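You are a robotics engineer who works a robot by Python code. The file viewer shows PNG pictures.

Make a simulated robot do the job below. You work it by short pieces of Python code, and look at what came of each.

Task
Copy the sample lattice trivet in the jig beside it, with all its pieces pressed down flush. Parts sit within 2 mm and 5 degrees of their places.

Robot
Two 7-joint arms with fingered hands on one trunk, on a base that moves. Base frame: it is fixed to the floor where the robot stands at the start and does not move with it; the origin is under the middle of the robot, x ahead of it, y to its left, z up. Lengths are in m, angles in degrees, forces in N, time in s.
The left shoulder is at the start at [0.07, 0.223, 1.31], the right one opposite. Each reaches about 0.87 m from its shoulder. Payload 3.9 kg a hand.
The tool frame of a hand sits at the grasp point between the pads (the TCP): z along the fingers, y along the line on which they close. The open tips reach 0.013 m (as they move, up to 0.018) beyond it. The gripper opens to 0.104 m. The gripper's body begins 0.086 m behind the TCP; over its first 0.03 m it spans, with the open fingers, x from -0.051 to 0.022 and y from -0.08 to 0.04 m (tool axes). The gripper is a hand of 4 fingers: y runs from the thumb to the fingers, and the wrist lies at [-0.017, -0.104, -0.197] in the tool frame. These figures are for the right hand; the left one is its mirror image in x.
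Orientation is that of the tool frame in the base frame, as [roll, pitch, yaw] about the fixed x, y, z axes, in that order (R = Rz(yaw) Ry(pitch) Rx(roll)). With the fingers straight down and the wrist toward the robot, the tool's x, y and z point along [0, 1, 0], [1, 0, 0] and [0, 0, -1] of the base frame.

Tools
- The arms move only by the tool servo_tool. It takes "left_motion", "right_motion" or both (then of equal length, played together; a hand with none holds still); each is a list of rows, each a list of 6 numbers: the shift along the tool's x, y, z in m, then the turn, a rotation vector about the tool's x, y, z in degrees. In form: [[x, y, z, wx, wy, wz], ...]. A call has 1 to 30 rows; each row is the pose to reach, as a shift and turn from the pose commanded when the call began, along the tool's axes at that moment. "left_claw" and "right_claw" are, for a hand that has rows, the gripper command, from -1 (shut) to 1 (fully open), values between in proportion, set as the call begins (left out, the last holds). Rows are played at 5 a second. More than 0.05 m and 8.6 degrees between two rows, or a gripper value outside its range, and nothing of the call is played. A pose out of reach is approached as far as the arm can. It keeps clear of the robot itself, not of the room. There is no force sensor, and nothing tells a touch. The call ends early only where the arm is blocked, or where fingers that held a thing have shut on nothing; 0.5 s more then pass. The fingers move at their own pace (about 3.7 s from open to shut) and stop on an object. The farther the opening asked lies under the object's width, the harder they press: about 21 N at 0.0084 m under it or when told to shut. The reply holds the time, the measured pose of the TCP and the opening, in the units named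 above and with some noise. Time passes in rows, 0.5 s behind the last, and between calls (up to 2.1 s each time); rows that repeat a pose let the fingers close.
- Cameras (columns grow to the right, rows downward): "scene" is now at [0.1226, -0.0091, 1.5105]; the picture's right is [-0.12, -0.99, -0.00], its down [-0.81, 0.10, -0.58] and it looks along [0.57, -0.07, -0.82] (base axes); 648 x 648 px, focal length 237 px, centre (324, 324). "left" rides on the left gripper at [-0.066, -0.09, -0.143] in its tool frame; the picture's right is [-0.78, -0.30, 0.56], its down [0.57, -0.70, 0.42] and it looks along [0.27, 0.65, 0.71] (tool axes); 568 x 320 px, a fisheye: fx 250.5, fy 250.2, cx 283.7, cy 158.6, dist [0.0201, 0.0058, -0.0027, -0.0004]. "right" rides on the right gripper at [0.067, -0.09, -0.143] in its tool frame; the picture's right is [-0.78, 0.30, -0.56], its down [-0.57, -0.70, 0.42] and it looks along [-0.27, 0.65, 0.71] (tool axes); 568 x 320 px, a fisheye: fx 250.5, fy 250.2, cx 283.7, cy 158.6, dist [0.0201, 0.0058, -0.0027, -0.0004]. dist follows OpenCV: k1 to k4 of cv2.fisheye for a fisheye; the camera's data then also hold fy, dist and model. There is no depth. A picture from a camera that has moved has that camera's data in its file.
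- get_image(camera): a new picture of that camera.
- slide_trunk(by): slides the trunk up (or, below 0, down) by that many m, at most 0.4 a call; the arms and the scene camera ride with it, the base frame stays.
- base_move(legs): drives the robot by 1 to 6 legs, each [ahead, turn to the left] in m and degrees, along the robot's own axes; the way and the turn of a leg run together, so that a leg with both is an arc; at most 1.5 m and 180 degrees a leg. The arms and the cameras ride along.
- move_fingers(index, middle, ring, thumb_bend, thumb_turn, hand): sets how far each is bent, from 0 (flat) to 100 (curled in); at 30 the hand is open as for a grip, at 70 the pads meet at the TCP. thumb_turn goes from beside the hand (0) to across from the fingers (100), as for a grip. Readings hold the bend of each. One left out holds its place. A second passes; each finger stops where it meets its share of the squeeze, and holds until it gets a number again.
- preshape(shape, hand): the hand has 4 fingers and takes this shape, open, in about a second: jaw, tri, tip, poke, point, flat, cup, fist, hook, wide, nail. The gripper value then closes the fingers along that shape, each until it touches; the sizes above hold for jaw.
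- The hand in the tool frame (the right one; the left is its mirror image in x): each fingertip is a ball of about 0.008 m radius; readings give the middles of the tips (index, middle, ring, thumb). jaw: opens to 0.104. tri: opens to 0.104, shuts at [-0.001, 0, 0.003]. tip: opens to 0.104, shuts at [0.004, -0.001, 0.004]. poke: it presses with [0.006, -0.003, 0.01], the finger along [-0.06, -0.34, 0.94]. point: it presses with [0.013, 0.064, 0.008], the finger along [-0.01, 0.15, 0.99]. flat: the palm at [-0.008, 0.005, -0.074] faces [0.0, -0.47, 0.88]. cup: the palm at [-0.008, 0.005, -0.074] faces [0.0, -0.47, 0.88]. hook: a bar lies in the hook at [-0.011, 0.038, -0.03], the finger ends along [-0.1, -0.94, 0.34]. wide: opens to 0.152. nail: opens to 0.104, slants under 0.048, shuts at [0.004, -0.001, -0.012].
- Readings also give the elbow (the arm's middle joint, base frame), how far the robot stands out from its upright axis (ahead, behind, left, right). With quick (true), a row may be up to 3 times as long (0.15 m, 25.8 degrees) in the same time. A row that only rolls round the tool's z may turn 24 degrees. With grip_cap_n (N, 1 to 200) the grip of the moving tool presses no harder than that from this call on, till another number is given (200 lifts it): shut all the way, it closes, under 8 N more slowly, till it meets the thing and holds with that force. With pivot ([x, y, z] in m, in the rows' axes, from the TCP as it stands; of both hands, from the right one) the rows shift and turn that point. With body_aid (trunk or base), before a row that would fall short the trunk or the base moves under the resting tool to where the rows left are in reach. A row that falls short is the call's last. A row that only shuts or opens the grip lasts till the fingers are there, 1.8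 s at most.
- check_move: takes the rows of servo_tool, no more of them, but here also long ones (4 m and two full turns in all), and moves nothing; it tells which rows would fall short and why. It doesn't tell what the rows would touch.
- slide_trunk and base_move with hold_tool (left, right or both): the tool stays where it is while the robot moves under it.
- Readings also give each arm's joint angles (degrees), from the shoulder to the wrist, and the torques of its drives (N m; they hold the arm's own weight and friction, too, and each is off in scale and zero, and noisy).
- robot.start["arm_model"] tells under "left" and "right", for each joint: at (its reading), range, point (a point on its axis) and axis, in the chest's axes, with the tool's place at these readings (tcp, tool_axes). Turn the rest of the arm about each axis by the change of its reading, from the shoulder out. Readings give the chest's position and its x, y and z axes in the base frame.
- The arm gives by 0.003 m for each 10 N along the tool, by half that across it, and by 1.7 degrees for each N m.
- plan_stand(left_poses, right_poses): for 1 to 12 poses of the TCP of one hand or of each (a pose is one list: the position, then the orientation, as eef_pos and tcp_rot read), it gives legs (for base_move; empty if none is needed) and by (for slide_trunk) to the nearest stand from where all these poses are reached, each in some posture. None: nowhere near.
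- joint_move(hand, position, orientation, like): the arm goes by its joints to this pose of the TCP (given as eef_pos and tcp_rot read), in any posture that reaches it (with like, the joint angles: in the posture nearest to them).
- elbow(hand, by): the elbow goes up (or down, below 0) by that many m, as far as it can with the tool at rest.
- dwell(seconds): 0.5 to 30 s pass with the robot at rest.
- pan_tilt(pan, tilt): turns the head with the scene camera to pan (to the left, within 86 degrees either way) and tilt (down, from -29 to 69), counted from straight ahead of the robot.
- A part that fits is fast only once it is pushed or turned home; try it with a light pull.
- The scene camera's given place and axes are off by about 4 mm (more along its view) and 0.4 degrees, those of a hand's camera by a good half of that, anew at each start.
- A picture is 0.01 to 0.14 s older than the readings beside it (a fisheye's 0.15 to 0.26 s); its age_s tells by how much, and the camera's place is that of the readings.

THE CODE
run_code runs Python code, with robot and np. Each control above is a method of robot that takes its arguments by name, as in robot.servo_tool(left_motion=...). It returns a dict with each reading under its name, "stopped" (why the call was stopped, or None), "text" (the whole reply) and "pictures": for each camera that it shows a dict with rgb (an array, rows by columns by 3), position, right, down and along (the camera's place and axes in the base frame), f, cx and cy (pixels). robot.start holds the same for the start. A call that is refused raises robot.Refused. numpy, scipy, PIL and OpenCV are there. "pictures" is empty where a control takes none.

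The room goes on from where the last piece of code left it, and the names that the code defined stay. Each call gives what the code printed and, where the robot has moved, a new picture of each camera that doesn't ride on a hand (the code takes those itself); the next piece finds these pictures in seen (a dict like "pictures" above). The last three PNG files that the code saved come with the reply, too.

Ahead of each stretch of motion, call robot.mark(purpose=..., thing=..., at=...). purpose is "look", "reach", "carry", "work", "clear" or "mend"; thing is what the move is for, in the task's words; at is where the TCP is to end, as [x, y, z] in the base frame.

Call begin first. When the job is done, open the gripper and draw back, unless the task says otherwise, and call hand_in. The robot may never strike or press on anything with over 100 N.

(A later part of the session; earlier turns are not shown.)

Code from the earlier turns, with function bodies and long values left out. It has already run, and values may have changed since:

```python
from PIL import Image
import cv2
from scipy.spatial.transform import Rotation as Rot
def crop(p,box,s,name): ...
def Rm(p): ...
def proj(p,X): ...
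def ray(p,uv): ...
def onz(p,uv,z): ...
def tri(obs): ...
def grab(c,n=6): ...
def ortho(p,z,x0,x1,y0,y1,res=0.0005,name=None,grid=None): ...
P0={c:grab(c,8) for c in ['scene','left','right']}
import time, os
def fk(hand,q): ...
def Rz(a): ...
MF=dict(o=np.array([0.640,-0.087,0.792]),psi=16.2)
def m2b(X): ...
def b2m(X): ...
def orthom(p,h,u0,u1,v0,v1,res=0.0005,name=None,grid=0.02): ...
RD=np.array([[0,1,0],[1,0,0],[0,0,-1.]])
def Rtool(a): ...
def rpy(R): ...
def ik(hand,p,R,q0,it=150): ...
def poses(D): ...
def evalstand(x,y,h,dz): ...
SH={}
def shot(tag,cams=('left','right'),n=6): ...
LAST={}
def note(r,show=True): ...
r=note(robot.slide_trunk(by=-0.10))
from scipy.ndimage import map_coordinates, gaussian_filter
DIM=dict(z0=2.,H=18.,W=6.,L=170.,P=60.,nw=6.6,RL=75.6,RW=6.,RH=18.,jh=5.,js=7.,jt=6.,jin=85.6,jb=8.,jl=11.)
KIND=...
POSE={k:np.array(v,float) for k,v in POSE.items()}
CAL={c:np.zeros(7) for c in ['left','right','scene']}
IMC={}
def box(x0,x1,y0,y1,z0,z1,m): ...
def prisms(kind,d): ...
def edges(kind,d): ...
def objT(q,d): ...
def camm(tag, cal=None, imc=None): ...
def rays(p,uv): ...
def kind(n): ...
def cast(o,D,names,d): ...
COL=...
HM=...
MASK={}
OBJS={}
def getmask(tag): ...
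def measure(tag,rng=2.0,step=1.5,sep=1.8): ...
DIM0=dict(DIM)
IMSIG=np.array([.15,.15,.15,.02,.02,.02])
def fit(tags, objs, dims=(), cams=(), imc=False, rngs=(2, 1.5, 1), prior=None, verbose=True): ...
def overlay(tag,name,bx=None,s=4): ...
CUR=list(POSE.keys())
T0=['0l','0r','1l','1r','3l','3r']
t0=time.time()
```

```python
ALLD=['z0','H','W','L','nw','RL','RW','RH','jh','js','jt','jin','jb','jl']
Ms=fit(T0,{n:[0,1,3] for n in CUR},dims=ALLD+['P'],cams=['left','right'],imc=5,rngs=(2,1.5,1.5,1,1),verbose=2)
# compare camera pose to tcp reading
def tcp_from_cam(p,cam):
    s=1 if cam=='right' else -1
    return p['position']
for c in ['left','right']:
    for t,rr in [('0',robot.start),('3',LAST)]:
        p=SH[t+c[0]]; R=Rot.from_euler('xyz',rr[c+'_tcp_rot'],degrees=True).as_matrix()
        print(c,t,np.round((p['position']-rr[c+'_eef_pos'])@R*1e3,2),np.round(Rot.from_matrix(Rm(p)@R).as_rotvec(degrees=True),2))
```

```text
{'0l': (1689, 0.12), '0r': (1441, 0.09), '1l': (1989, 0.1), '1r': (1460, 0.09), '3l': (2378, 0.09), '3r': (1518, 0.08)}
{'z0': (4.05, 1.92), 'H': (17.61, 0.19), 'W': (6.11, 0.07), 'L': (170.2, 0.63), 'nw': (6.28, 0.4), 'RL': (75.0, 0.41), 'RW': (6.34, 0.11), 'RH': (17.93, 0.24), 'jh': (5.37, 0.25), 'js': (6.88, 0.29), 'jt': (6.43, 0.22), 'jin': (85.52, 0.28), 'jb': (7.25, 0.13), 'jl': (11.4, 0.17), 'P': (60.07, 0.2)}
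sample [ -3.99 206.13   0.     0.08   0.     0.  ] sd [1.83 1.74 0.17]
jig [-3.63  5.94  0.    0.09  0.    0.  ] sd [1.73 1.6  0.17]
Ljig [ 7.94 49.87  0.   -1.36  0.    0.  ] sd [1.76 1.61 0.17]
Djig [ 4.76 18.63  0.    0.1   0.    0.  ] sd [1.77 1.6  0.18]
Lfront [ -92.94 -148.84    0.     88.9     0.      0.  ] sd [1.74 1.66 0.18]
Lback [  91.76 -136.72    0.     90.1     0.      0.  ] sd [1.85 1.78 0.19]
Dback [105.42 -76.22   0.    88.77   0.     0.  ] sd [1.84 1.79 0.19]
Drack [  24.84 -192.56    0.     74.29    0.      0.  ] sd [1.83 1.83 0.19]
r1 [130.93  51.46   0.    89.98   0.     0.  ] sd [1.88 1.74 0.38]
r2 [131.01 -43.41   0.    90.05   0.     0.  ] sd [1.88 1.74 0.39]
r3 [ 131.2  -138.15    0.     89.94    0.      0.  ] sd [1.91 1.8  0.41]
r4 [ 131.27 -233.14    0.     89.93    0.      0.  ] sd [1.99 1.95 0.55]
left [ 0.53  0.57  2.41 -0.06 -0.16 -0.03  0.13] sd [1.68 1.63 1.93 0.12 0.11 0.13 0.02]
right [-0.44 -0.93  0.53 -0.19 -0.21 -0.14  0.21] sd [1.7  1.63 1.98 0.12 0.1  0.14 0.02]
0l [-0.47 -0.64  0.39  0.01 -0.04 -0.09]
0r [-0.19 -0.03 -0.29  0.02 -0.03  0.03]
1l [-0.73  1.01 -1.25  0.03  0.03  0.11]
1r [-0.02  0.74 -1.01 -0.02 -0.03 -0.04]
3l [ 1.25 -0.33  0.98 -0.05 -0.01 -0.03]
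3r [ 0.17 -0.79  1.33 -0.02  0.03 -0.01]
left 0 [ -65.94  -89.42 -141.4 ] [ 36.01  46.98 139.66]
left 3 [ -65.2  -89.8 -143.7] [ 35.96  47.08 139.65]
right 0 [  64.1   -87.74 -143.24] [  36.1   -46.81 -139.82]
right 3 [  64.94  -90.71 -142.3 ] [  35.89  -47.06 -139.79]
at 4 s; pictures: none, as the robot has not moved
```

```python
IMSIG=np.array([.8,.8,.8,.09,.09,.09])
from scipy.spatial.transform import Slerp
def Ra(a): return Rz(a)@RD
def HT(p,R): T=np.eye(4); T[:3,:3]=R; T[:3,3]=p; return T
def TP(u,v,h,a): return HT([u,v,h],Ra(a))
def readT(r,h): return HT(b2m(r[h+'_eef_pos'])*1e3,Rz(-MF['psi'])@Rot.from_euler('xyz',r[h+'_tcp_rot'],degrees=True).as_matrix())
def meanT(Ts): return HT(np.mean([T[:3,3] for T in Ts],0),Rot.from_matrix([T[:3,:3] for T in Ts]).mean().as_matrix())
def showT(T): 
    e=Rot.from_matrix(T[:3,:3]@RD.T).as_euler('xyz',degrees=True); return np.round(np.r_[T[:3,3],e[::-1]],2)
def camnom(c):
    s=1 if c=='right' else -1
    R=Rot.from_rotvec([35.99,-s*46.98,-s*139.73],degrees=True).as_matrix().T
    return HT([s*66.3,-90,-143],R)
def tcp_cam(tag,corr=False):
    q=camm(tag) if corr else camm(tag,np.zeros(7),np.zeros(6)); return HT(q['position'],Rm(q).T)@np.linalg.inv(camnom(SH[tag]['cam']))
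CMD={h:meanT([readT(LAST,h),tcp_cam('3'+h[0])]) for h in ['left','right']}
LOG=[]
def plan(T0,wps,v=32.,w=7.5,blend=15.,n=None,ramp=2.5):
    Ts=[T0]+list(wps); Pp=np.array([T[:3,3] for T in Ts]); Rs=Rot.from_matrix([T[:3,:3] for T in Ts])
    vs=np.broadcast_to(v,len(wps))
    dl=np.linalg.norm(np.diff(Pp,axis=0),axis=1); da=np.degrees((Rs[:-1].inv()*Rs[1:]).magnitude())
    dur=np.maximum(np.maximum(dl/vs,da/w),1e-3); tk=np.r_[0,np.cumsum(dur)]; sl=Slerp(tk,Rs)
    lin=lambda t:np.array([np.interp(t,tk,Pp[:,i]) for i in range(3)])
    def at(t):
        for i in range(1,len(tk)-1):
            a=dur[i-1]*min(0.45,blend/max(dl[i-1],1e-6)); b=dur[i]*min(0.45,blend/max(dl[i],1e-6))
            if tk[i]-a<t<tk[i]+b:
                ss=np.linspace(0,1,50); s=np.interp(t,(1-ss)**2*(tk[i]-a)+2*ss*(1-ss)*tk[i]+ss**2*(tk[i]+b),ss)
                return (1-s)**2*lin(tk[i]-a)+2*s*(1-s)*Pp[i]+s**2*lin(tk[i]+b)
        return lin(t)
    prof=lambda n:np.minimum(1,np.minimum(np.arange(n)+0.8,n-np.arange(n)-0.2)/ramp)
    if n is None:
        n=1
        while prof(n).sum()<tk[-1]: n+=1
    ts=np.minimum(np.cumsum(prof(n))/prof(n).sum()*tk[-1],tk[-1])
    return [HT(at(t),sl(t).as_matrix()) for t in ts]
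def torows(T0,Ts):
    I=np.linalg.inv(T0); return [[float(x) for x in np.r_[(I@T)[:3,3]/1e3,Rot.from_matrix((I@T)[:3,:3]).as_rotvec(degrees=True)]] for T in Ts]
def claw(mm): return float(np.clip(mm/104*2-1,-1,1))
def mark(purpose,thing,T): robot.mark(purpose=purpose,thing=thing,at=[float(x) for x in m2b(T[:3,3]/1e3)])
def play(paths,opens={},**kw):
    a={}
    for h,Ts in paths.items():
        a[h+'_motion']=torows(CMD[h],Ts)
        if h in opens and opens[h] is not None: a[h+'_claw']=claw(opens[h])
    r=robot.servo_tool(**a,**kw); note(r,False)
    print('t',r['time_s'],'rows',len(Ts),'stopped',r['stopped'])
    for h,Ts in paths.items():
        CMD[h]=Ts[-1].copy()
        print(h,'cmd',showT(CMD[h]),'read',showT(readT(r,h)),'w',r[h+'_grip_width'],'q',r[h+'_joint angles'])
    LOG.append(({h:CMD[h].copy() for h in CMD},{k:v for k,v in r.items() if k!='pictures'}))
    if r['stopped']: print(r['text']); raise RuntimeError('stopped')
    return r
def go(h,wps,op=None,cap=None,**kw):
    return play({h:plan(CMD[h],wps,**kw)},{h:op},**({'grip_cap_n':cap} if cap else {}))
def qik(h,T,q0=[20,40,-50,110,20,-60,20]):
    c=np.array(LAST['chest position']); return ik(h,m2b(T[:3,3]/1e3)-c,Rz(MF['psi'])@T[:3,:3],q0)
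T=TP(-10,-140,125,50); q,e=qik('right',T); print(q,e)
mark('reach','pale strip standing in the jig',T)
r=note(robot.joint_move(hand='right',position=[float(x) for x in m2b(T[:3,3]/1e3)],orientation=[float(x) for x in rpy(Rz(MF['psi'])@T[:3,:3])],like=[float(x) for x in q]))
CMD['right']=T.copy()
print(r['text'])
```

```text
[ 20.64138651  70.31596884 -26.12620068 117.5499974   89.41730549 -60.30692269 -29.68899447] 3.9115361543036025e-16
t 6.7 stopped None
left mat [ -1.7 179.7 146.8] [180.0, 0.0, 90.0] 0.1036 q [-0.4, 6.9, -38.5, 134.7, -17.9, -100.1, 32.1]
right mat [ -10.1 -140.1  125.2] [180.0, 0.2, 156.4] 0.1037 q [20.7, 69.4, -26.0, 117.5, 88.6, -60.8, -29.7]
time_s: 6.7
left_eef_pos: [0.5882, 0.0851, 0.9388]
left_tcp_rot: [180.0, 0.0, 90.0]
left_grip_width: 0.1036
left_shape: jaw
left_bend: [30.0, 30.0, 30.0, 30.0, 98.0]
left_fingertips: [[-0.0124, 0.0599, 0.0029], [0.0104, 0.0608, 0.0037], [0.0352, 0.0599, -0.0004], [-0.0007, -0.0609, 0.0006]]
left_joint angles: [-0.4, 6.9, -38.5, 134.7, -17.9, -100.1, 32.1]
left_joint torques: [5.99, -2.7, 0.63, 7.56, -0.89, 0.77, 0.0]
left_elbow: [0.2477, 0.2387, 0.9206]
right_eef_pos: [0.6694, -0.2244, 0.9172]
right_tcp_rot: [180.0, 0.2, 156.4]
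right_grip_width: 0.1037
right_shape: jaw
right_bend: [30.0, 30.0, 30.0, 30.0, 98.0]
right_fingertips: [[0.0115, 0.0589, 0.0019], [-0.0112, 0.0596, 0.0043], [-0.0358, 0.0602, -0.0003], [-0.0002, -0.0602, 0.001]]
right_joint angles: [20.7, 69.4, -26.0, 117.5, 88.6, -60.8, -29.7]
right_joint torques: [10.66, 8.99, 8.17, 2.61, -0.39, 0.51, 0.07]
right_elbow: [0.3252, -0.4828, 1.1213]
trunk travel left (down, up): [-0.662, 0.278]
robot x, y, heading: [0.1576, -0.002, 0.1]
stands out: [0.58, 0.235, 0.316, 0.56]
chest position: [0.1598, 0.0004, 1.2094]
chest axes: [[1.0, -0.0021, -0.0001], [0.0021, 1.0, 0.0001], [0.0001, -0.0001, 1.0]]
head pan, tilt: [-7.1, 54.8]
at 7 s; pictures: scene
```

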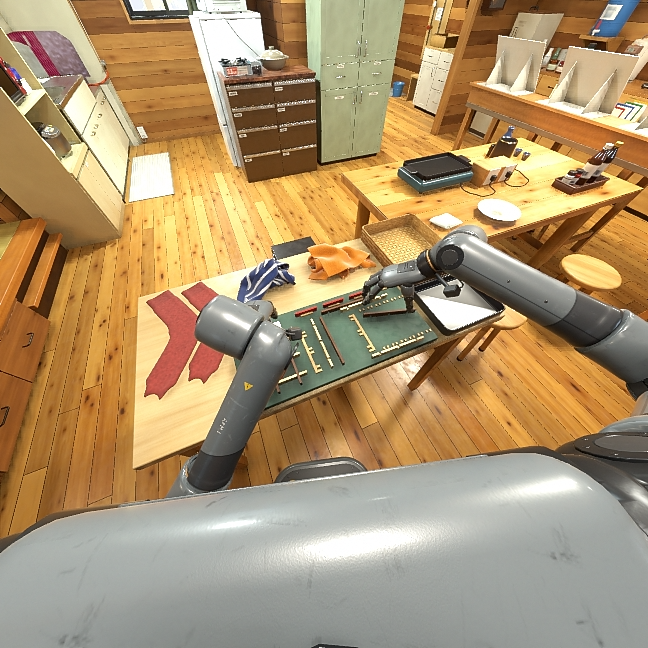

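```python
shot('4')
T=TP(5,19,50,-90)
mark('reach','dark strip standing in the jig',T)
r=note(robot.preshape(shape='tri',hand='left'),False); print(r['left_bend'],r['left_fingertips'])
r=go('left',[TP(4,35,75,-82),T],op=16)
print(r['left_bend'],r['left_fingertips'], r['pictures'].keys())
shot('5')
crop(SH['5l'],(0,0,568,320),2.4,'a.png');crop(SH['5r'],(0,0,568,320),2.4,'b.png');crop(SH['4r'],(0,0,568,320),2.4,'c.png')
```

```text
[30.0, 30.0, 94.0, 30.0, 98.0] [[-0.0124, 0.0599, 0.0029], [0.0104, 0.0608, 0.0037], [0.0301, -0.0065, -0.0519], [-0.0007, -0.0609, 0.0006]]
t 10.5 rows 12 stopped None
left cmd [  5.  19.  50. -90.   0.   0.] read [  3.43  17.54  49.9  -90.3   -0.1   -0.1 ] w 0.0153 q [23.8, 14.9, -42.0, 105.1, 40.7, -74.5, -18.6]
[64.0, 64.0, 95.0, 64.0, 100.0] [[-0.0085, 0.0159, 0.0036], [0.0109, 0.0158, 0.0043], [0.0298, -0.0064, -0.0536], [0.0009, -0.0156, 0.0026]] dict_keys([])
at 10 s; pictures: scene, a.png, b.png, c.png
```

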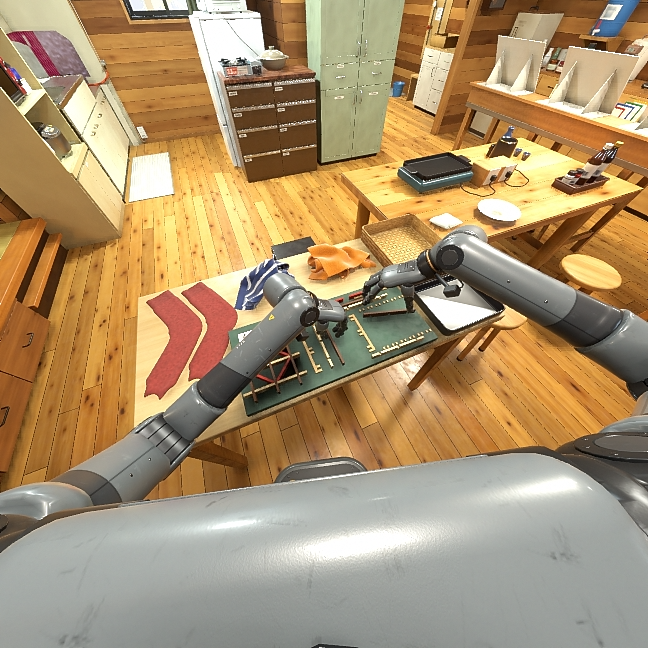

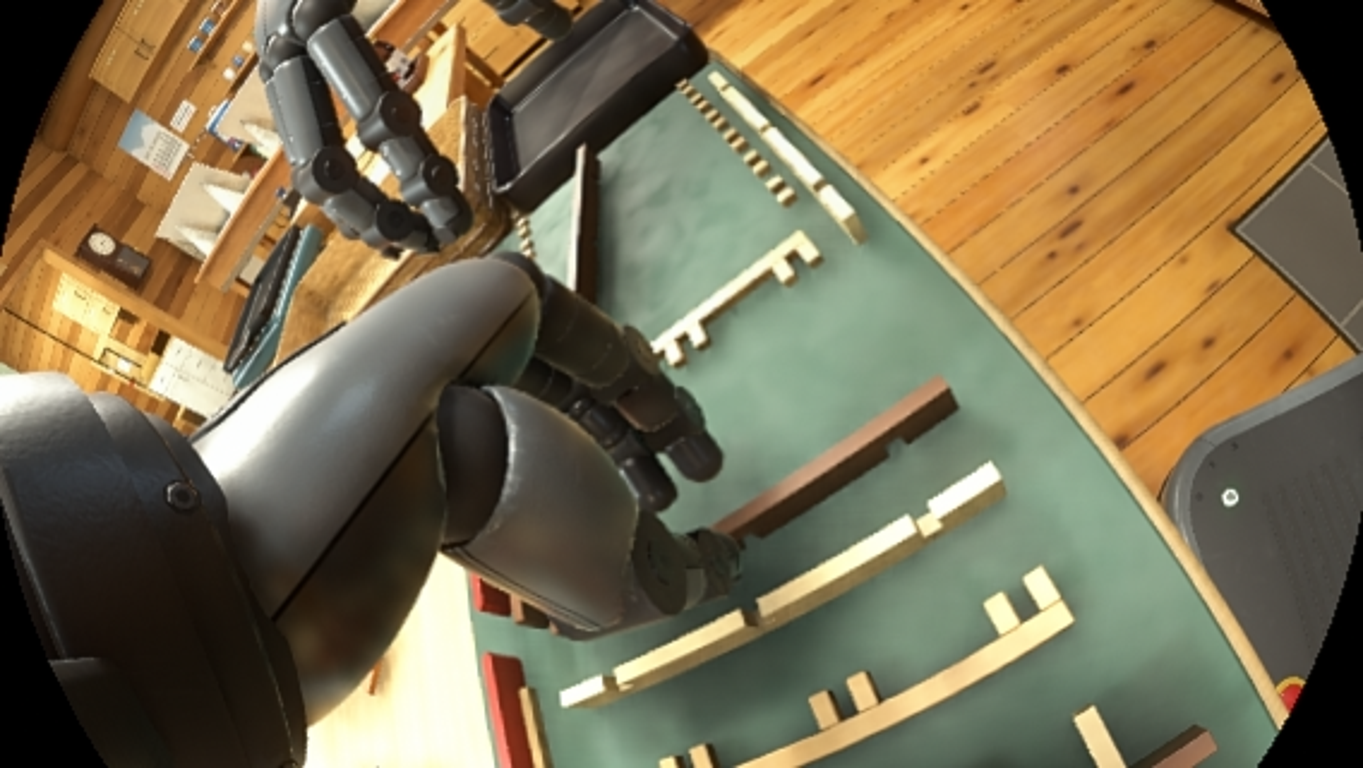

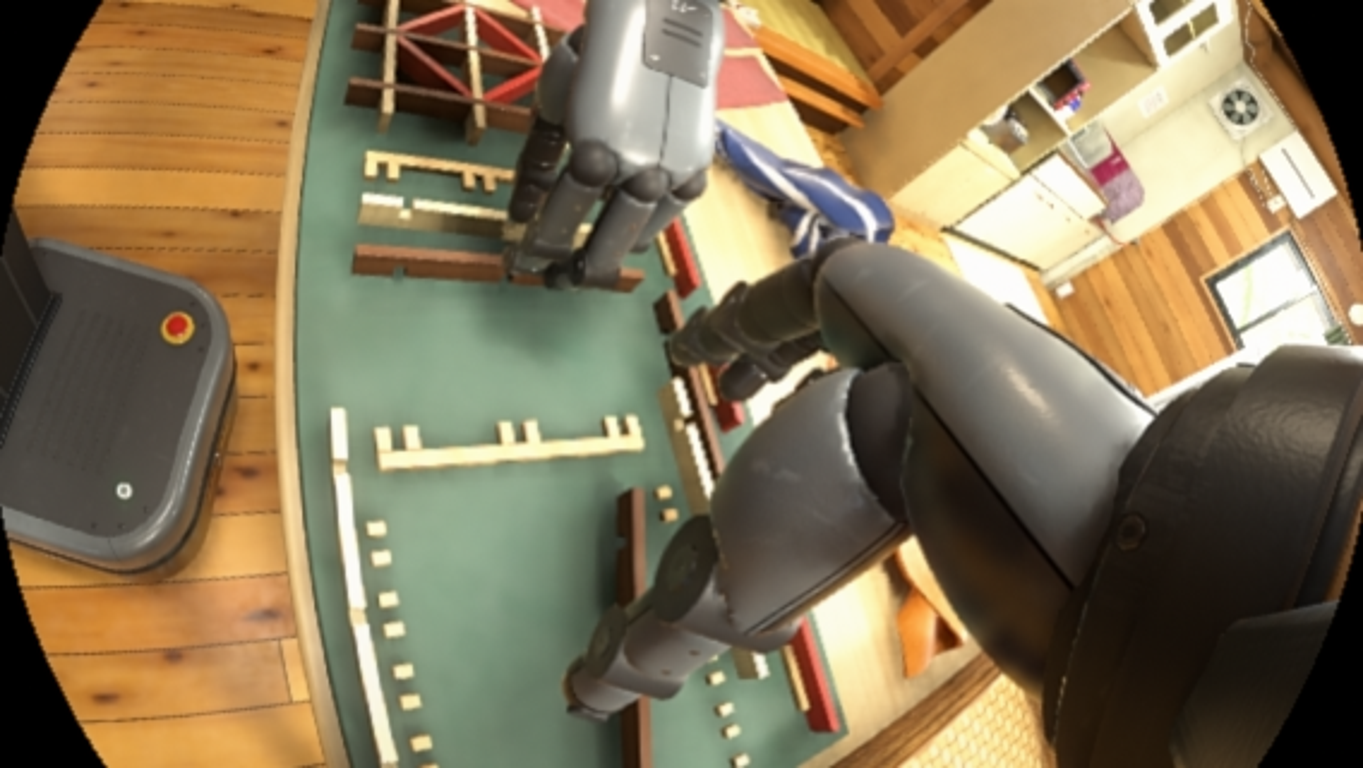

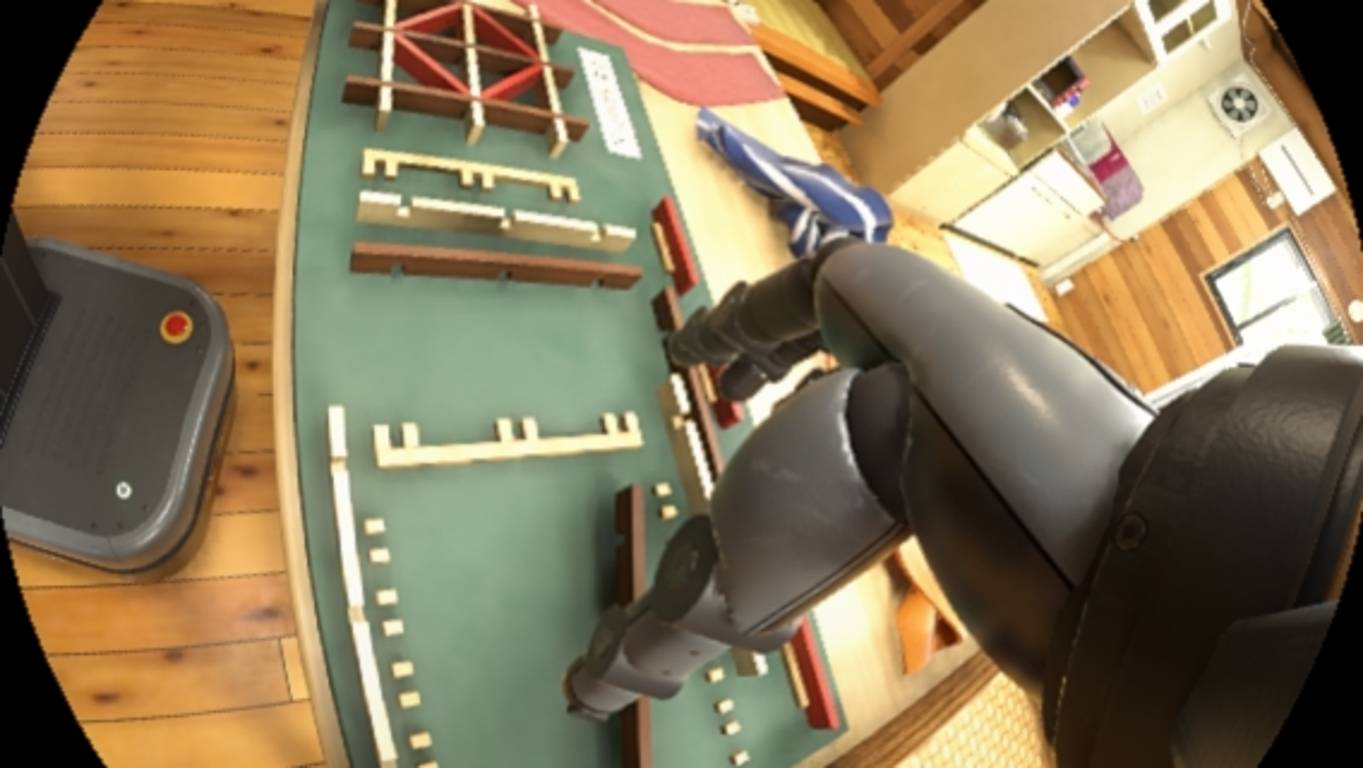

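```python
HMC=np.array([(0,150),(40,150),(80,172),(140,125),(180,104),(212,99),(235,110),(272,132),(296,165),(306,190),(298,206),(286,207),(284,215),(300,215),(314,224),(312,248),(285,262),(240,272),(205,256),(183,240),(170,275),(130,310),(130,320),(0,320)])
def addshot(tag,cams=('left','right'),n=6):
    shot(tag,cams,n)
    for c in cams:
        t=tag+c[0]; OBJS[t]=list(CUR)
        if c!='scene':
            SH[t]['cmd']=CMD[c].copy(); SH[t]['read']=readT(LAST,c); SH[t]['tips']=np.array(LAST[c+'_fingertips'])*1e3
            if LAST[c+'_grip_width']<0.04: SH[t]['hm']=HMC
_gm=getmask
def getmask(tag):
    m=_gm(tag); p=SH[tag]
    if '_g' not in p:
        a=cv2.GaussianBlur(p['rgb'].astype(np.float32),(0,0),0.8); r_,g_,b_=a[...,0],a[...,1],a[...,2]
        g=((g_-(r_+b_)/2)<0.045*g_+1.5)&((r_-g_)<0.12*g_+2)&(g_<215)
        g=cv2.morphologyEx(g.astype(np.uint8),cv2.MORPH_OPEN,np.ones((5,5),np.uint8)); g=cv2.morphologyEx(g,cv2.MORPH_CLOSE,np.ones((7,7),np.uint8))
        p['_g']=cv2.dilate(g,np.ones((5,5),np.uint8))
    return m|p['_g']
addshot('5'); OBJS['4l']=list(CUR); OBJS['4r']=list(CUR)
MASK['5r']=[[(208,125),(262,125),(300,80),(305,0),(235,0),(210,70)]]
TB=['0l','0r','1l','1r','3l','3r','4l','4r','5l','5r']
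fit(['4l','4r','5l','5r'],{},imc=3,rngs=(5,4,3,2))
DIM['P']=60.
Ms=fit(TB,{n:[0,1,3] for n in CUR},dims=ALLD,cams=['left','right'],imc=1,rngs=(1.5,1.5,1,1),verbose=2)
for t in ['5l','5r']: print(t,showT(tcp_cam(t,True)),showT(tcp_cam(t)),showT(SH[t]['cmd']),showT(SH[t]['read']))
overlay('5l','a.png',s=4);overlay('5r','b.png',s=3.5)
print(LAST['left_elbow'],LAST['chest position'])
```

```text
{'4l': (2336, 0.09), '4r': (1690, 0.12), '5l': (1118, 0.15), '5r': (1255, 0.12)}
{'0l': (1692, 0.12), '0r': (1410, 0.09), '1l': (2007, 0.11), '1r': (1466, 0.09), '3l': (2385, 0.1), '3r': (1537, 0.09), '4l': (2328, 0.09), '4r': (1676, 0.12), '5l': (1105, 0.13), '5r': (1256, 0.11)}
{'z0': (3.69, 1.71), 'H': (17.72, 0.12), 'W': (6.04, 0.05), 'L': (169.85, 0.2), 'nw': (6.43, 0.2), 'RL': (75.23, 0.25), 'RW': (6.27, 0.08), 'RH': (17.89, 0.15), 'jh': (5.58, 0.15), 'js': (6.92, 0.11), 'jt': (6.36, 0.08), 'jin': (85.55, 0.07), 'jb': (7.17, 0.09), 'jl': (11.39, 0.08)}
sample [ -3.11 202.83   0.    -0.13   0.     0.  ] sd [0.74 0.61 0.16]
jig [-3.5   2.79  0.   -0.11  0.    0.  ] sd [0.52 0.61 0.16]
Ljig [ 8.25 46.61  0.   -1.59  0.    0.  ] sd [0.54 0.62 0.16]
Djig [ 5.02 15.4   0.   -0.08  0.    0.  ] sd [0.55 0.62 0.16]
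Lfront [ -93.26 -151.62    0.     88.63    0.      0.  ] sd [0.66 0.56 0.16]
Lback [  91.39 -140.11    0.     89.9     0.      0.  ] sd [0.66 0.83 0.17]
Dback [105.2  -79.71   0.    88.55   0.     0.  ] sd [0.58 0.88 0.17]
Drack [  24.28 -195.82    0.     74.1     0.      0.  ] sd [0.75 0.75 0.17]
r1 [131.19  47.7    0.    89.73   0.     0.  ] sd [0.55 0.87 0.28]
r2 [131.04 -47.14   0.    89.94   0.     0.  ] sd [0.57 0.88 0.33]
r3 [ 130.89 -141.79    0.     89.79    0.      0.  ] sd [0.68 0.92 0.36]
r4 [ 130.73 -237.2     0.     89.72    0.      0.  ] sd [0.86 0.96 0.42]
left [ 1.93 -2.06  3.39 -0.05 -0.12  0.08  0.13] sd [1.08 0.91 1.33 0.1  0.08 0.12 0.01]
right [ 1.5   0.21  1.6  -0.34 -0.06  0.03  0.22] sd [1.1  0.89 1.36 0.1  0.08 0.12 0.01]
0l [-0.56 -0.53  0.14  0.06  0.01 -0.05]
0r [-0.8  -0.43 -0.32  0.03 -0.08  0.01]
1l [-0.51  1.1  -1.54  0.1   0.1   0.14]
1r [-0.31  0.7  -1.05  0.   -0.06 -0.06]
3l [ 1.45 -0.15  0.65  0.03  0.08  0.  ]
3r [ 0.07 -0.92  1.44 -0.02 -0.03 -0.04]
4l [-1.14  0.27  0.15  0.07  0.01  0.12]
4r [ 0.75  0.81  0.19 -0.15  0.15  0.18]
5l [ 0.96 -0.9   0.78 -0.26 -0.21 -0.21]
5r [ 0.45 -0.14 -0.18  0.1   0.03 -0.08]
5l [  3.44  14.61  46.75 -89.9   -0.11   0.09] [  5.06  18.    49.82 -90.31  -0.12  -0.15] [  5.  19.  50. -90.   0.   0.] [  3.43  17.54  49.9  -90.3   -0.1   -0.1 ]
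5r [  -8.84 -141.76  123.14   49.8     0.27   -0.18] [ -11.09 -140.93  123.33   49.88    0.05   -0.1 ] [ -10. -140.  125.   50.    0.    0.] [ -10.02 -140.59  125.     50.1     0.     -0.1 ]
[0.3735, 0.2671, 0.9583] [0.16, 0.0004, 1.2096]
at 10 s; pictures: a.png, b.png
```

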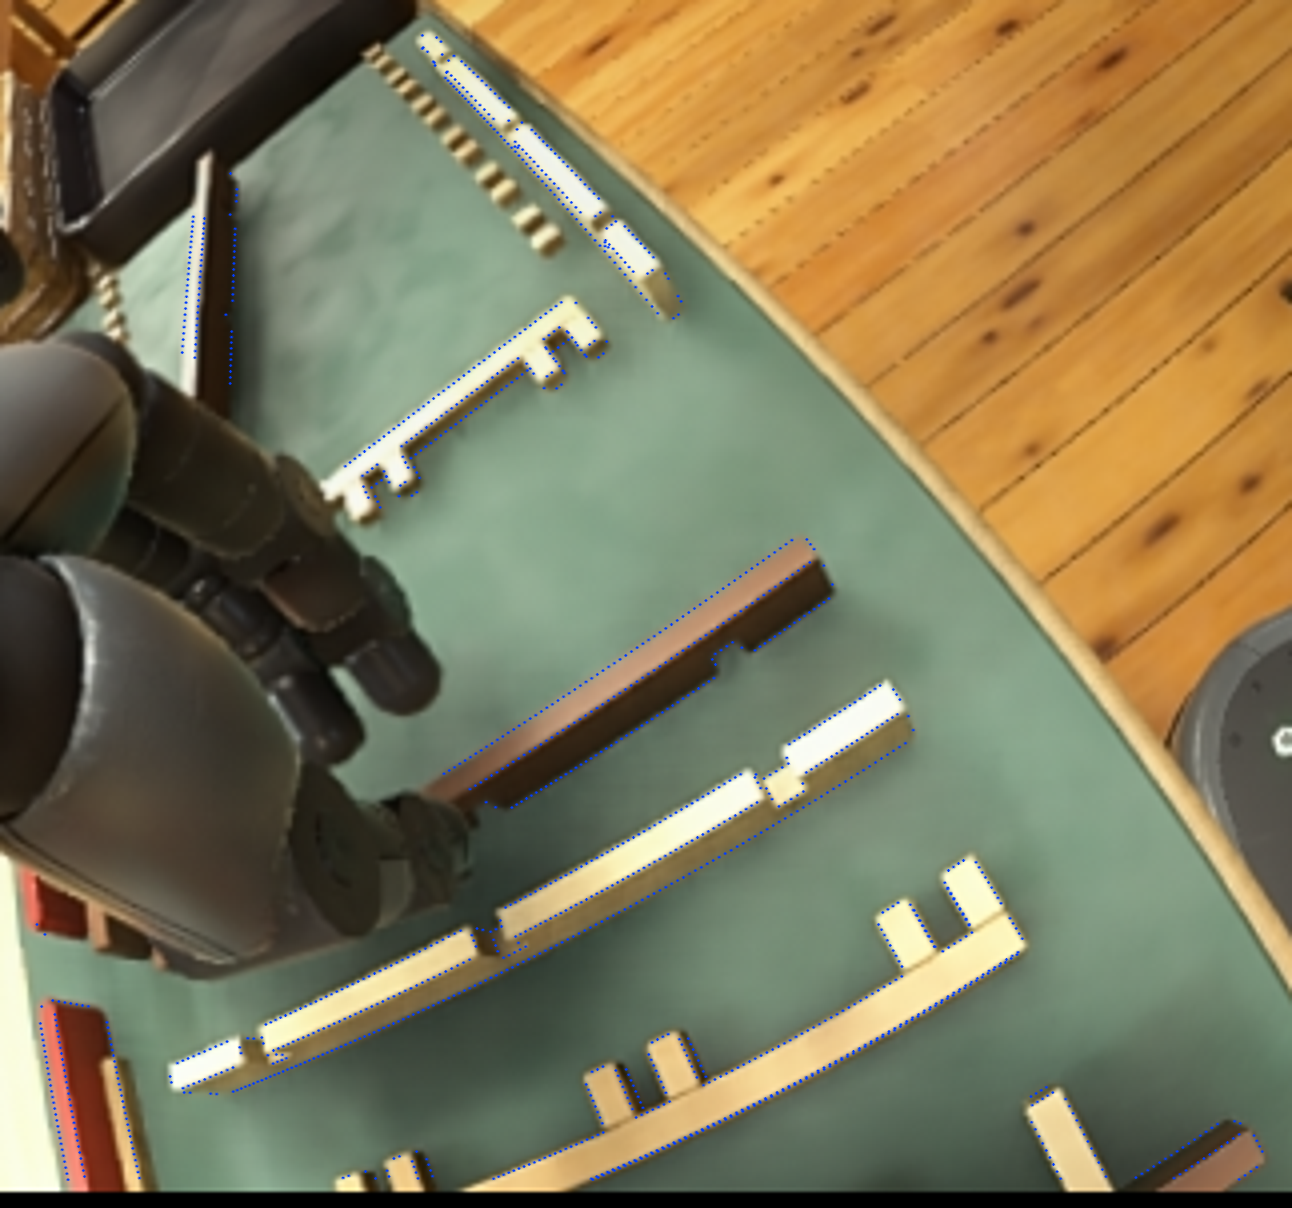

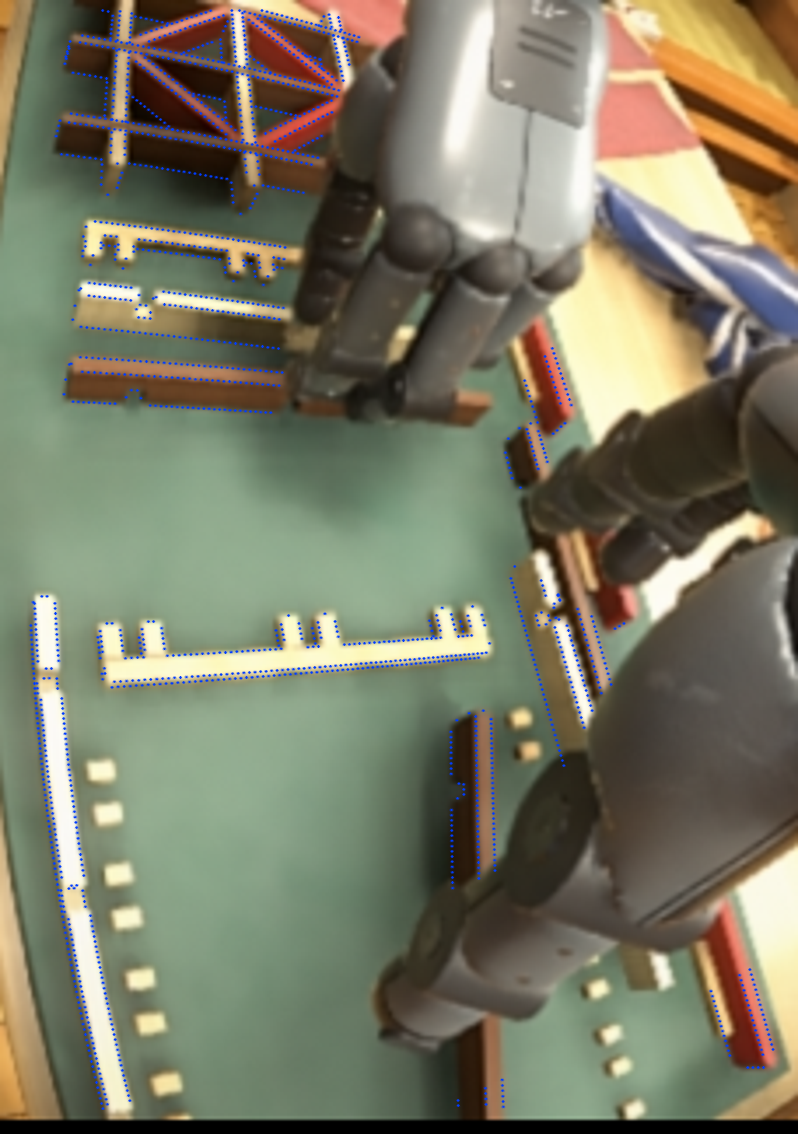

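```python
def tcpv(tag):
    q=camm(tag,np.zeros(7),None); return HT(q['position'],Rm(q).T)@np.linalg.inv(camnom(SH[tag]['cam']))
def tipsm(tag): T=tcpv(tag); return SH[tag]['tips']@T[:3,:3].T+T[:3,3]
def drawtips(view,srcs,bx,s,name,gam=0.6):
    p=camm(view); im=np.array(crop(255*(SH[view]['rgb']/255.)**gam,bx,s,name))
    for src in srcs:
        for X in tipsm(src):
            d=X-p['position']; d/=np.linalg.norm(d); a=np.cross(d,[0,0,1]); a/=np.linalg.norm(a); b=np.cross(d,a); th=np.linspace(0,6.283,30)[:,None]
            for u in proj(p,X+8*(a*np.cos(th)+b*np.sin(th))):
                c=((u+0.5-bx[:2])*s-0.5); cv2.circle(im,(int(c[0]*16),int(c[1]*16)),20,(255,0,0),-1,cv2.LINE_AA,4)
    Image.fromarray(im).save(name)
for t in ['5l','5r']: print(t,showT(tcpv(t)))
drawtips('5l',['5l','5r'],(110,0,330,270),4.5,'a.png')
drawtips('5r',['5l','5r'],(190,60,340,310),5,'b.png')
```

```text
5l [  4.83  17.68  49.17 -89.92  -0.09  -0.06]
5r [ -10.71 -140.72  123.93   49.98   -0.02   -0.14]
at 10 s; pictures: a.png, b.png
```

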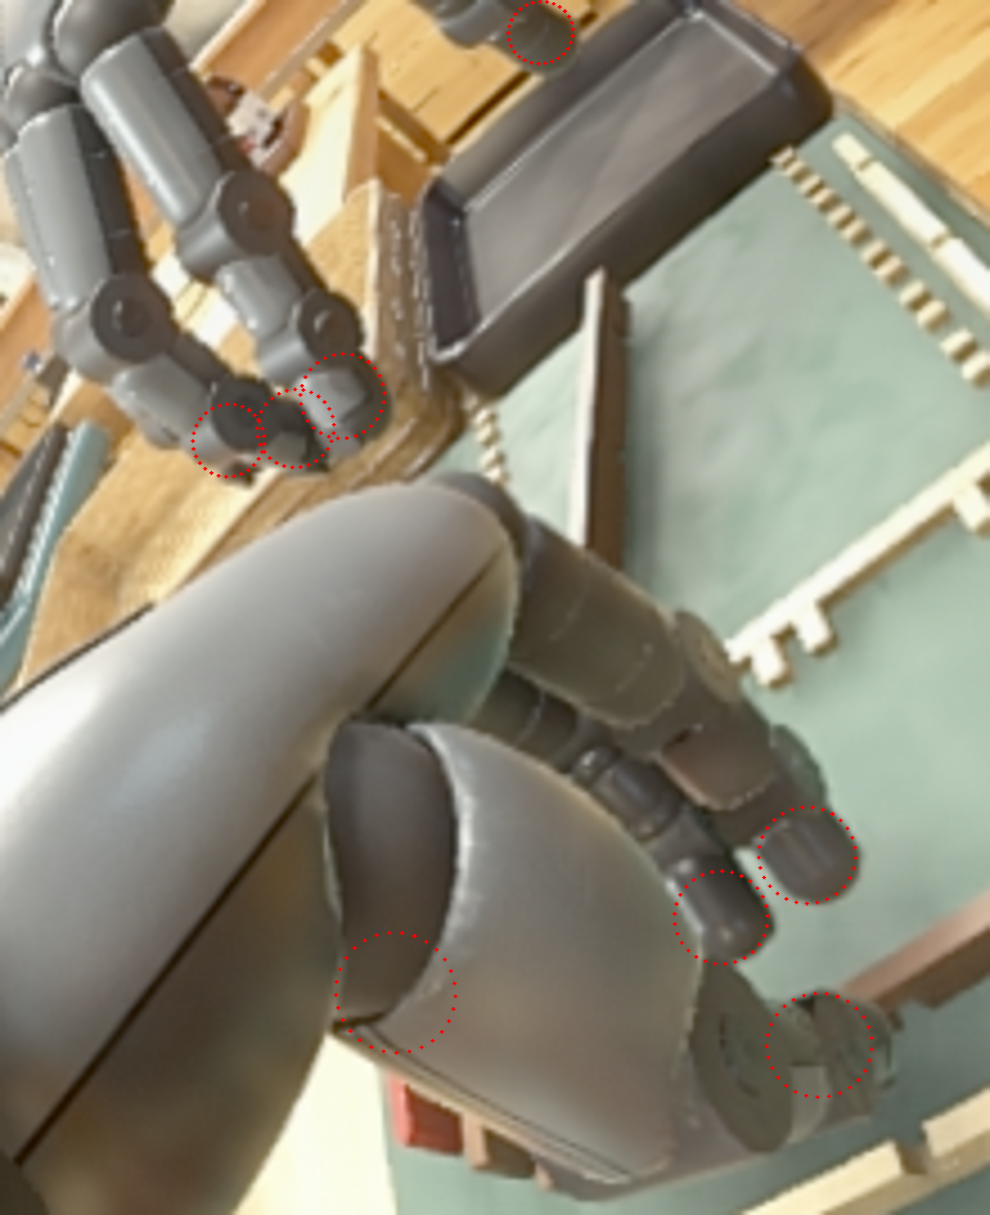

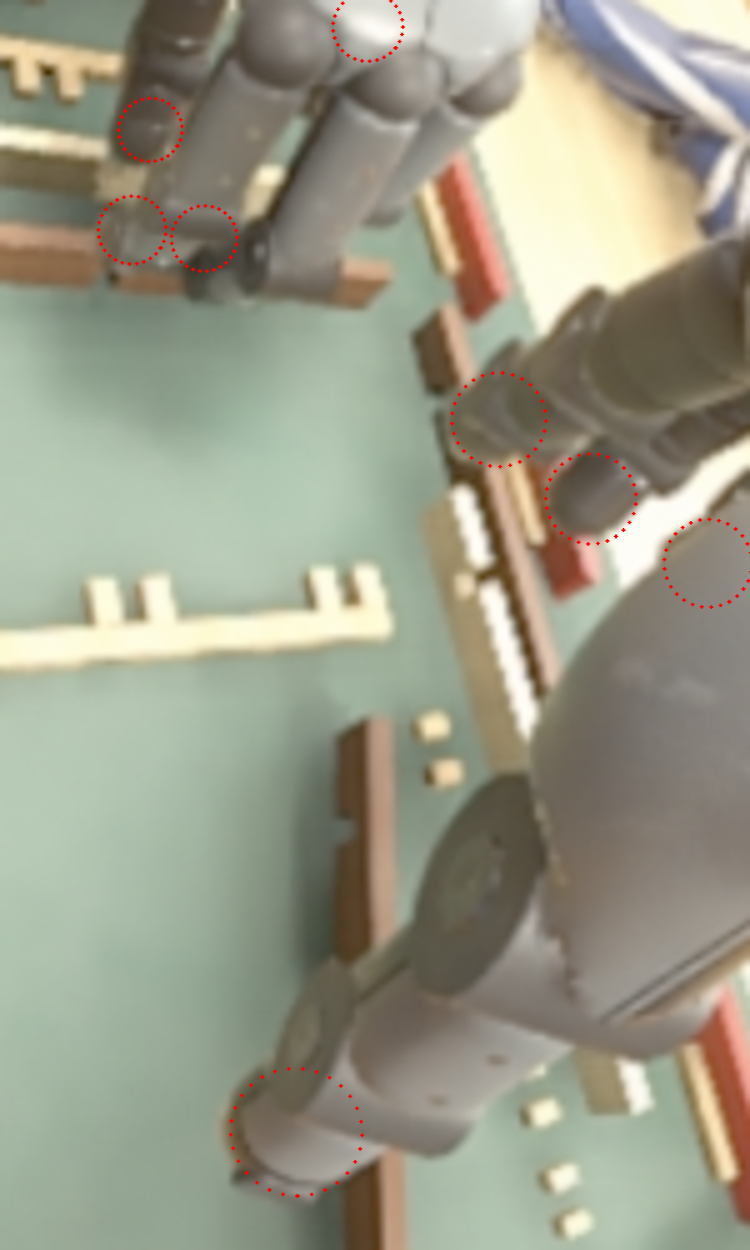

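```python
ERR={h:np.eye(4) for h in CMD}
def seterr(tag):
    h=SH[tag]['cam']; A=tcpv(tag); C=SH[tag]['cmd']; ERR[h]=HT(A[:3,3]-C[:3,3],A[:3,:3]@C[:3,:3].T)
    print(tag,'actual',showT(A),'cmd',showT(C),'err',np.round(ERR[h][:3,3],2))
def cm(h,T): return HT(T[:3,3]-ERR[h][:3,3],ERR[h][:3,:3].T@T[:3,:3])
def loc(tag,objs={},prior=None,rngs=(4,3,2,1.5,1,1)):
    fit([tag],objs,imc=3,rngs=rngs,prior=prior); seterr(tag)
seterr('5l');seterr('5r')
mark('reach','dark strip standing in the jig',TP(33,14.7,21,-90))
go('left',[cm('left',TP(33,14.7,37,-90))],op=12.5,v=20)
addshot('6'); loc('6l'); print(LAST['left_fingertips'])
drawtips('6l',['6l'],(220,120,440,320),5,'a.png')
crop(SH['6r'],(130,30,310,150),6,'b.png')
```

```text
5l actual [  4.83  17.68  49.17 -89.92  -0.09  -0.06] cmd [  5.  19.  50. -90.   0.   0.] err [-0.17 -1.32 -0.83]
5r actual [ -10.71 -140.72  123.93   49.98   -0.02   -0.14] cmd [ -10. -140.  125.   50.    0.    0.] err [-0.71 -0.72 -1.07]
t 11.7 rows 4 stopped None
left cmd [ 33.17  16.02  37.83 -90.08   0.09   0.06] read [ 32.46  14.94  38.9  -90.3    0.     0.  ] w 0.013 q [26.8, 14.5, -40.6, 98.7, 43.3, -72.4, -21.9]
{'6l': (1334, 0.11)}
6l actual [ 30.96  14.95  37.65 -90.27  -0.13  -0.23] cmd [ 33.17  16.02  37.83 -90.08   0.09   0.06] err [-2.21 -1.08 -0.18]
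[[-0.0077, 0.0142, 0.0041], [0.0112, 0.0139, 0.0043], [0.0298, -0.0064, -0.0536], [-0.0004, -0.0146, 0.0033]]
at 12 s; pictures: scene, a.png, b.png
```

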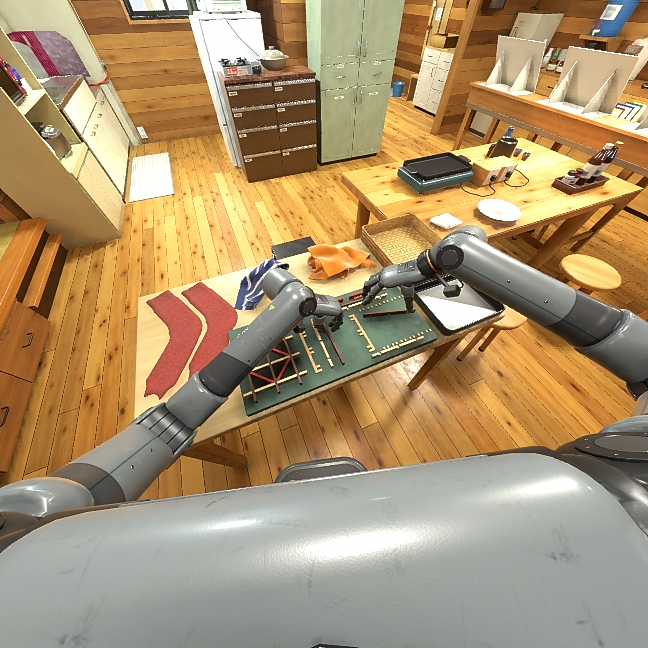

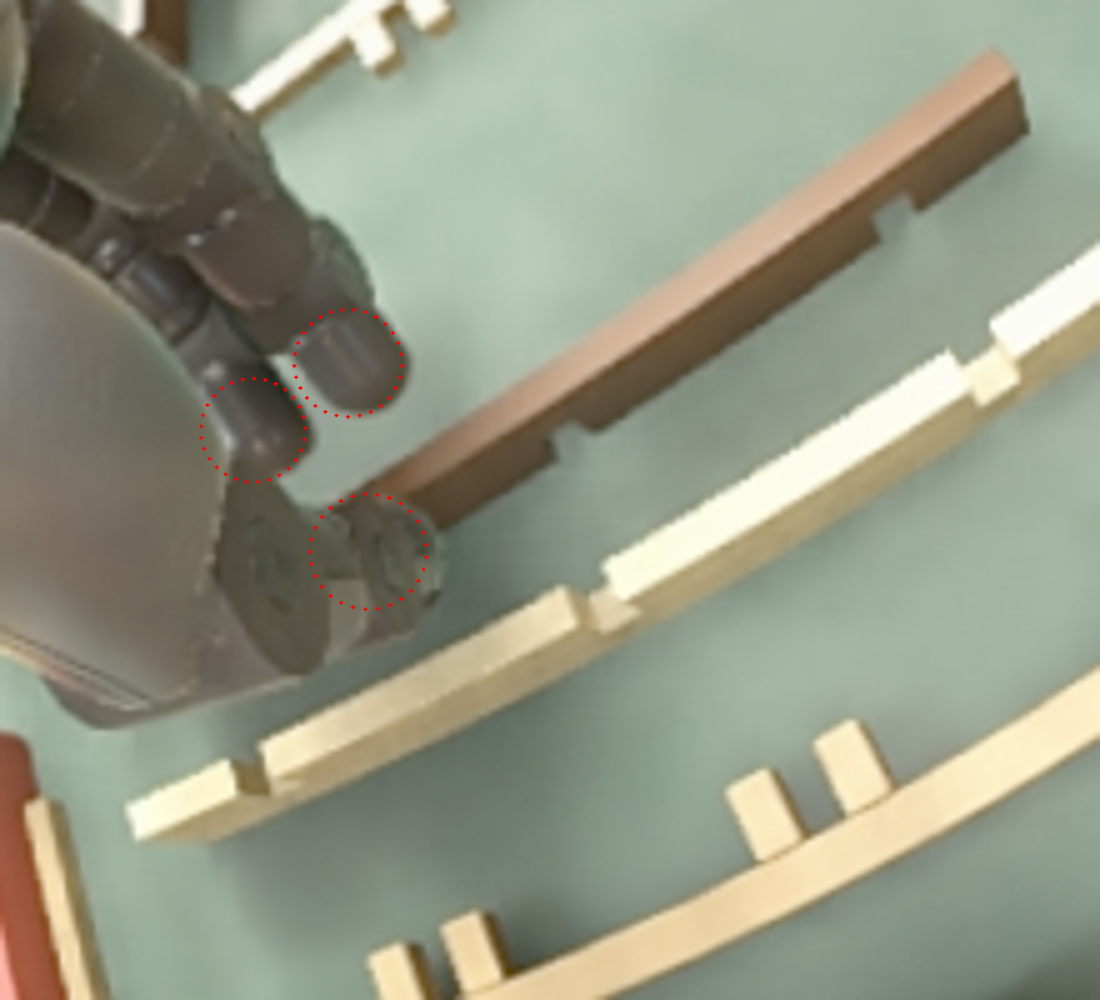

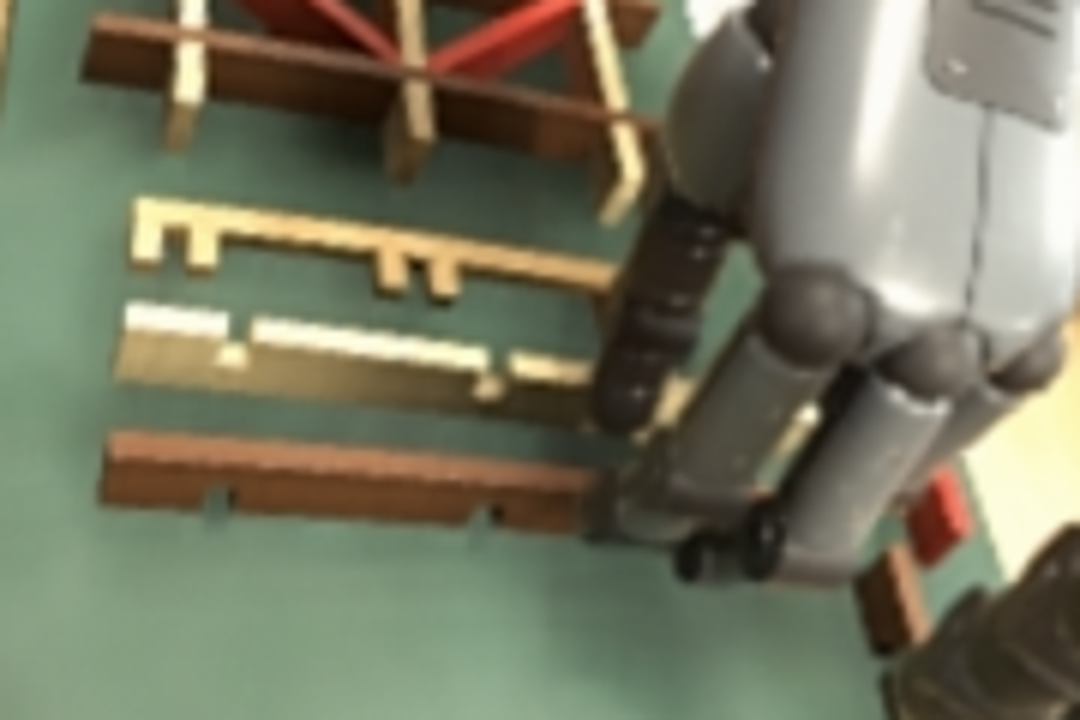

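```python
addshot('7'); loc('7l'); print(SH['6l']['position'],SH['7l']['position'],SH['6l']['age_s'],SH['7l']['age_s'])
for i in range(4):
    addshot('t%d'%i,('left',),1); print(SH['t%dl'%i]['age_s']); loc('t%dl'%i)
```

```text
{'7l': (1334, 0.11)}
7l actual [ 30.96  14.95  37.65 -90.27  -0.13  -0.23] cmd [ 33.17  16.02  37.83 -90.08   0.09   0.06] err [-2.21 -1.08 -0.18]
[0.5783 0.0059 0.9731] [0.5783 0.0059 0.9731] 0.229 0.229
0.229
{'t0l': (1328, 0.12)}
t0l actual [ 30.95  14.95  37.65 -90.27  -0.13  -0.22] cmd [ 33.17  16.02  37.83 -90.08   0.09   0.06] err [-2.22 -1.07 -0.18]
0.229
{'t1l': (1341, 0.11)}
t1l actual [ 30.97  14.94  37.64 -90.27  -0.13  -0.23] cmd [ 33.17  16.02  37.83 -90.08   0.09   0.06] err [-2.2  -1.08 -0.18]
0.229
{'t2l': (1332, 0.11)}
t2l actual [ 30.96  14.95  37.64 -90.27  -0.14  -0.23] cmd [ 33.17  16.02  37.83 -90.08   0.09   0.06] err [-2.21 -1.08 -0.19]
0.229
{'t3l': (1334, 0.11)}
t3l actual [ 30.96  14.95  37.65 -90.27  -0.13  -0.23] cmd [ 33.17  16.02  37.83 -90.08   0.09   0.06] err [-2.21 -1.08 -0.18]
at 12 s; pictures: none, as the robot has not moved
```

```python
def interp(A,B,s): return HT(A[:3,3]*(1-s)+B[:3,3]*s,Slerp([0,1],Rot.from_matrix([A[:3,:3],B[:3,:3]]))(s).as_matrix())
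def ease(T0,Ts):
    prev=Ts[-2] if len(Ts)>1 else T0
    return Ts[:-1]+[interp(prev,Ts[-1],0.95),Ts[-1]]
def go(h,wps,op=None,cap=None,soft=True,**kw):
    Ts=plan(CMD[h],wps,**kw)
    if soft: Ts=ease(CMD[h],Ts)
    return play({h:Ts},{h:op},**({'grip_cap_n':cap} if cap else {}))
def sh(T,du=0,dv=0,dh=0): T=T.copy(); T[:3,3]+=[du,dv,dh]; return T
def grip(h,op,cap=None,n=1):
    r=play({h:[CMD[h]]*n},{h:op},**({'grip_cap_n':cap} if cap else {})); print(r[h+'_bend'],np.array(r[h+'_fingertips'])[[0,1,3]].ravel()*1e3); return r
go('left',[TP(33.2,15.9,22,-89.9)],v=10)
addshot('8'); loc('8l',{'Djig':[0,1,3],'Ljig':[0,1,3]})
drawtips('8l',['8l'],(220,120,440,320),5,'a.png')
crop(SH['8r'],(130,30,310,150),6,'b.png')
```

```text
t 12.8 rows 5 stopped None
left cmd [ 33.2  15.9  22.  -89.9   0.    0. ] read [ 32.84  15.55  23.   -90.2    0.     0.  ] w 0.013 q [26.3, 14.3, -41.3, 96.7, 43.1, -70.3, -23.0]
{'8l': (1387, 0.1)}
Djig [ 5.1  15.23  0.   -0.19  0.    0.  ] sd [0.18 0.09 0.1 ]
Ljig [ 8.33 46.51  0.   -1.66  0.    0.  ] sd [0.09 0.05 0.05]
8l actual [ 32.84  14.82  23.23 -90.23  -0.16  -0.18] cmd [ 33.2  15.9  22.  -89.9   0.    0. ] err [-0.36 -1.08  1.23]
at 13 s; pictures: scene, a.png, b.png
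```

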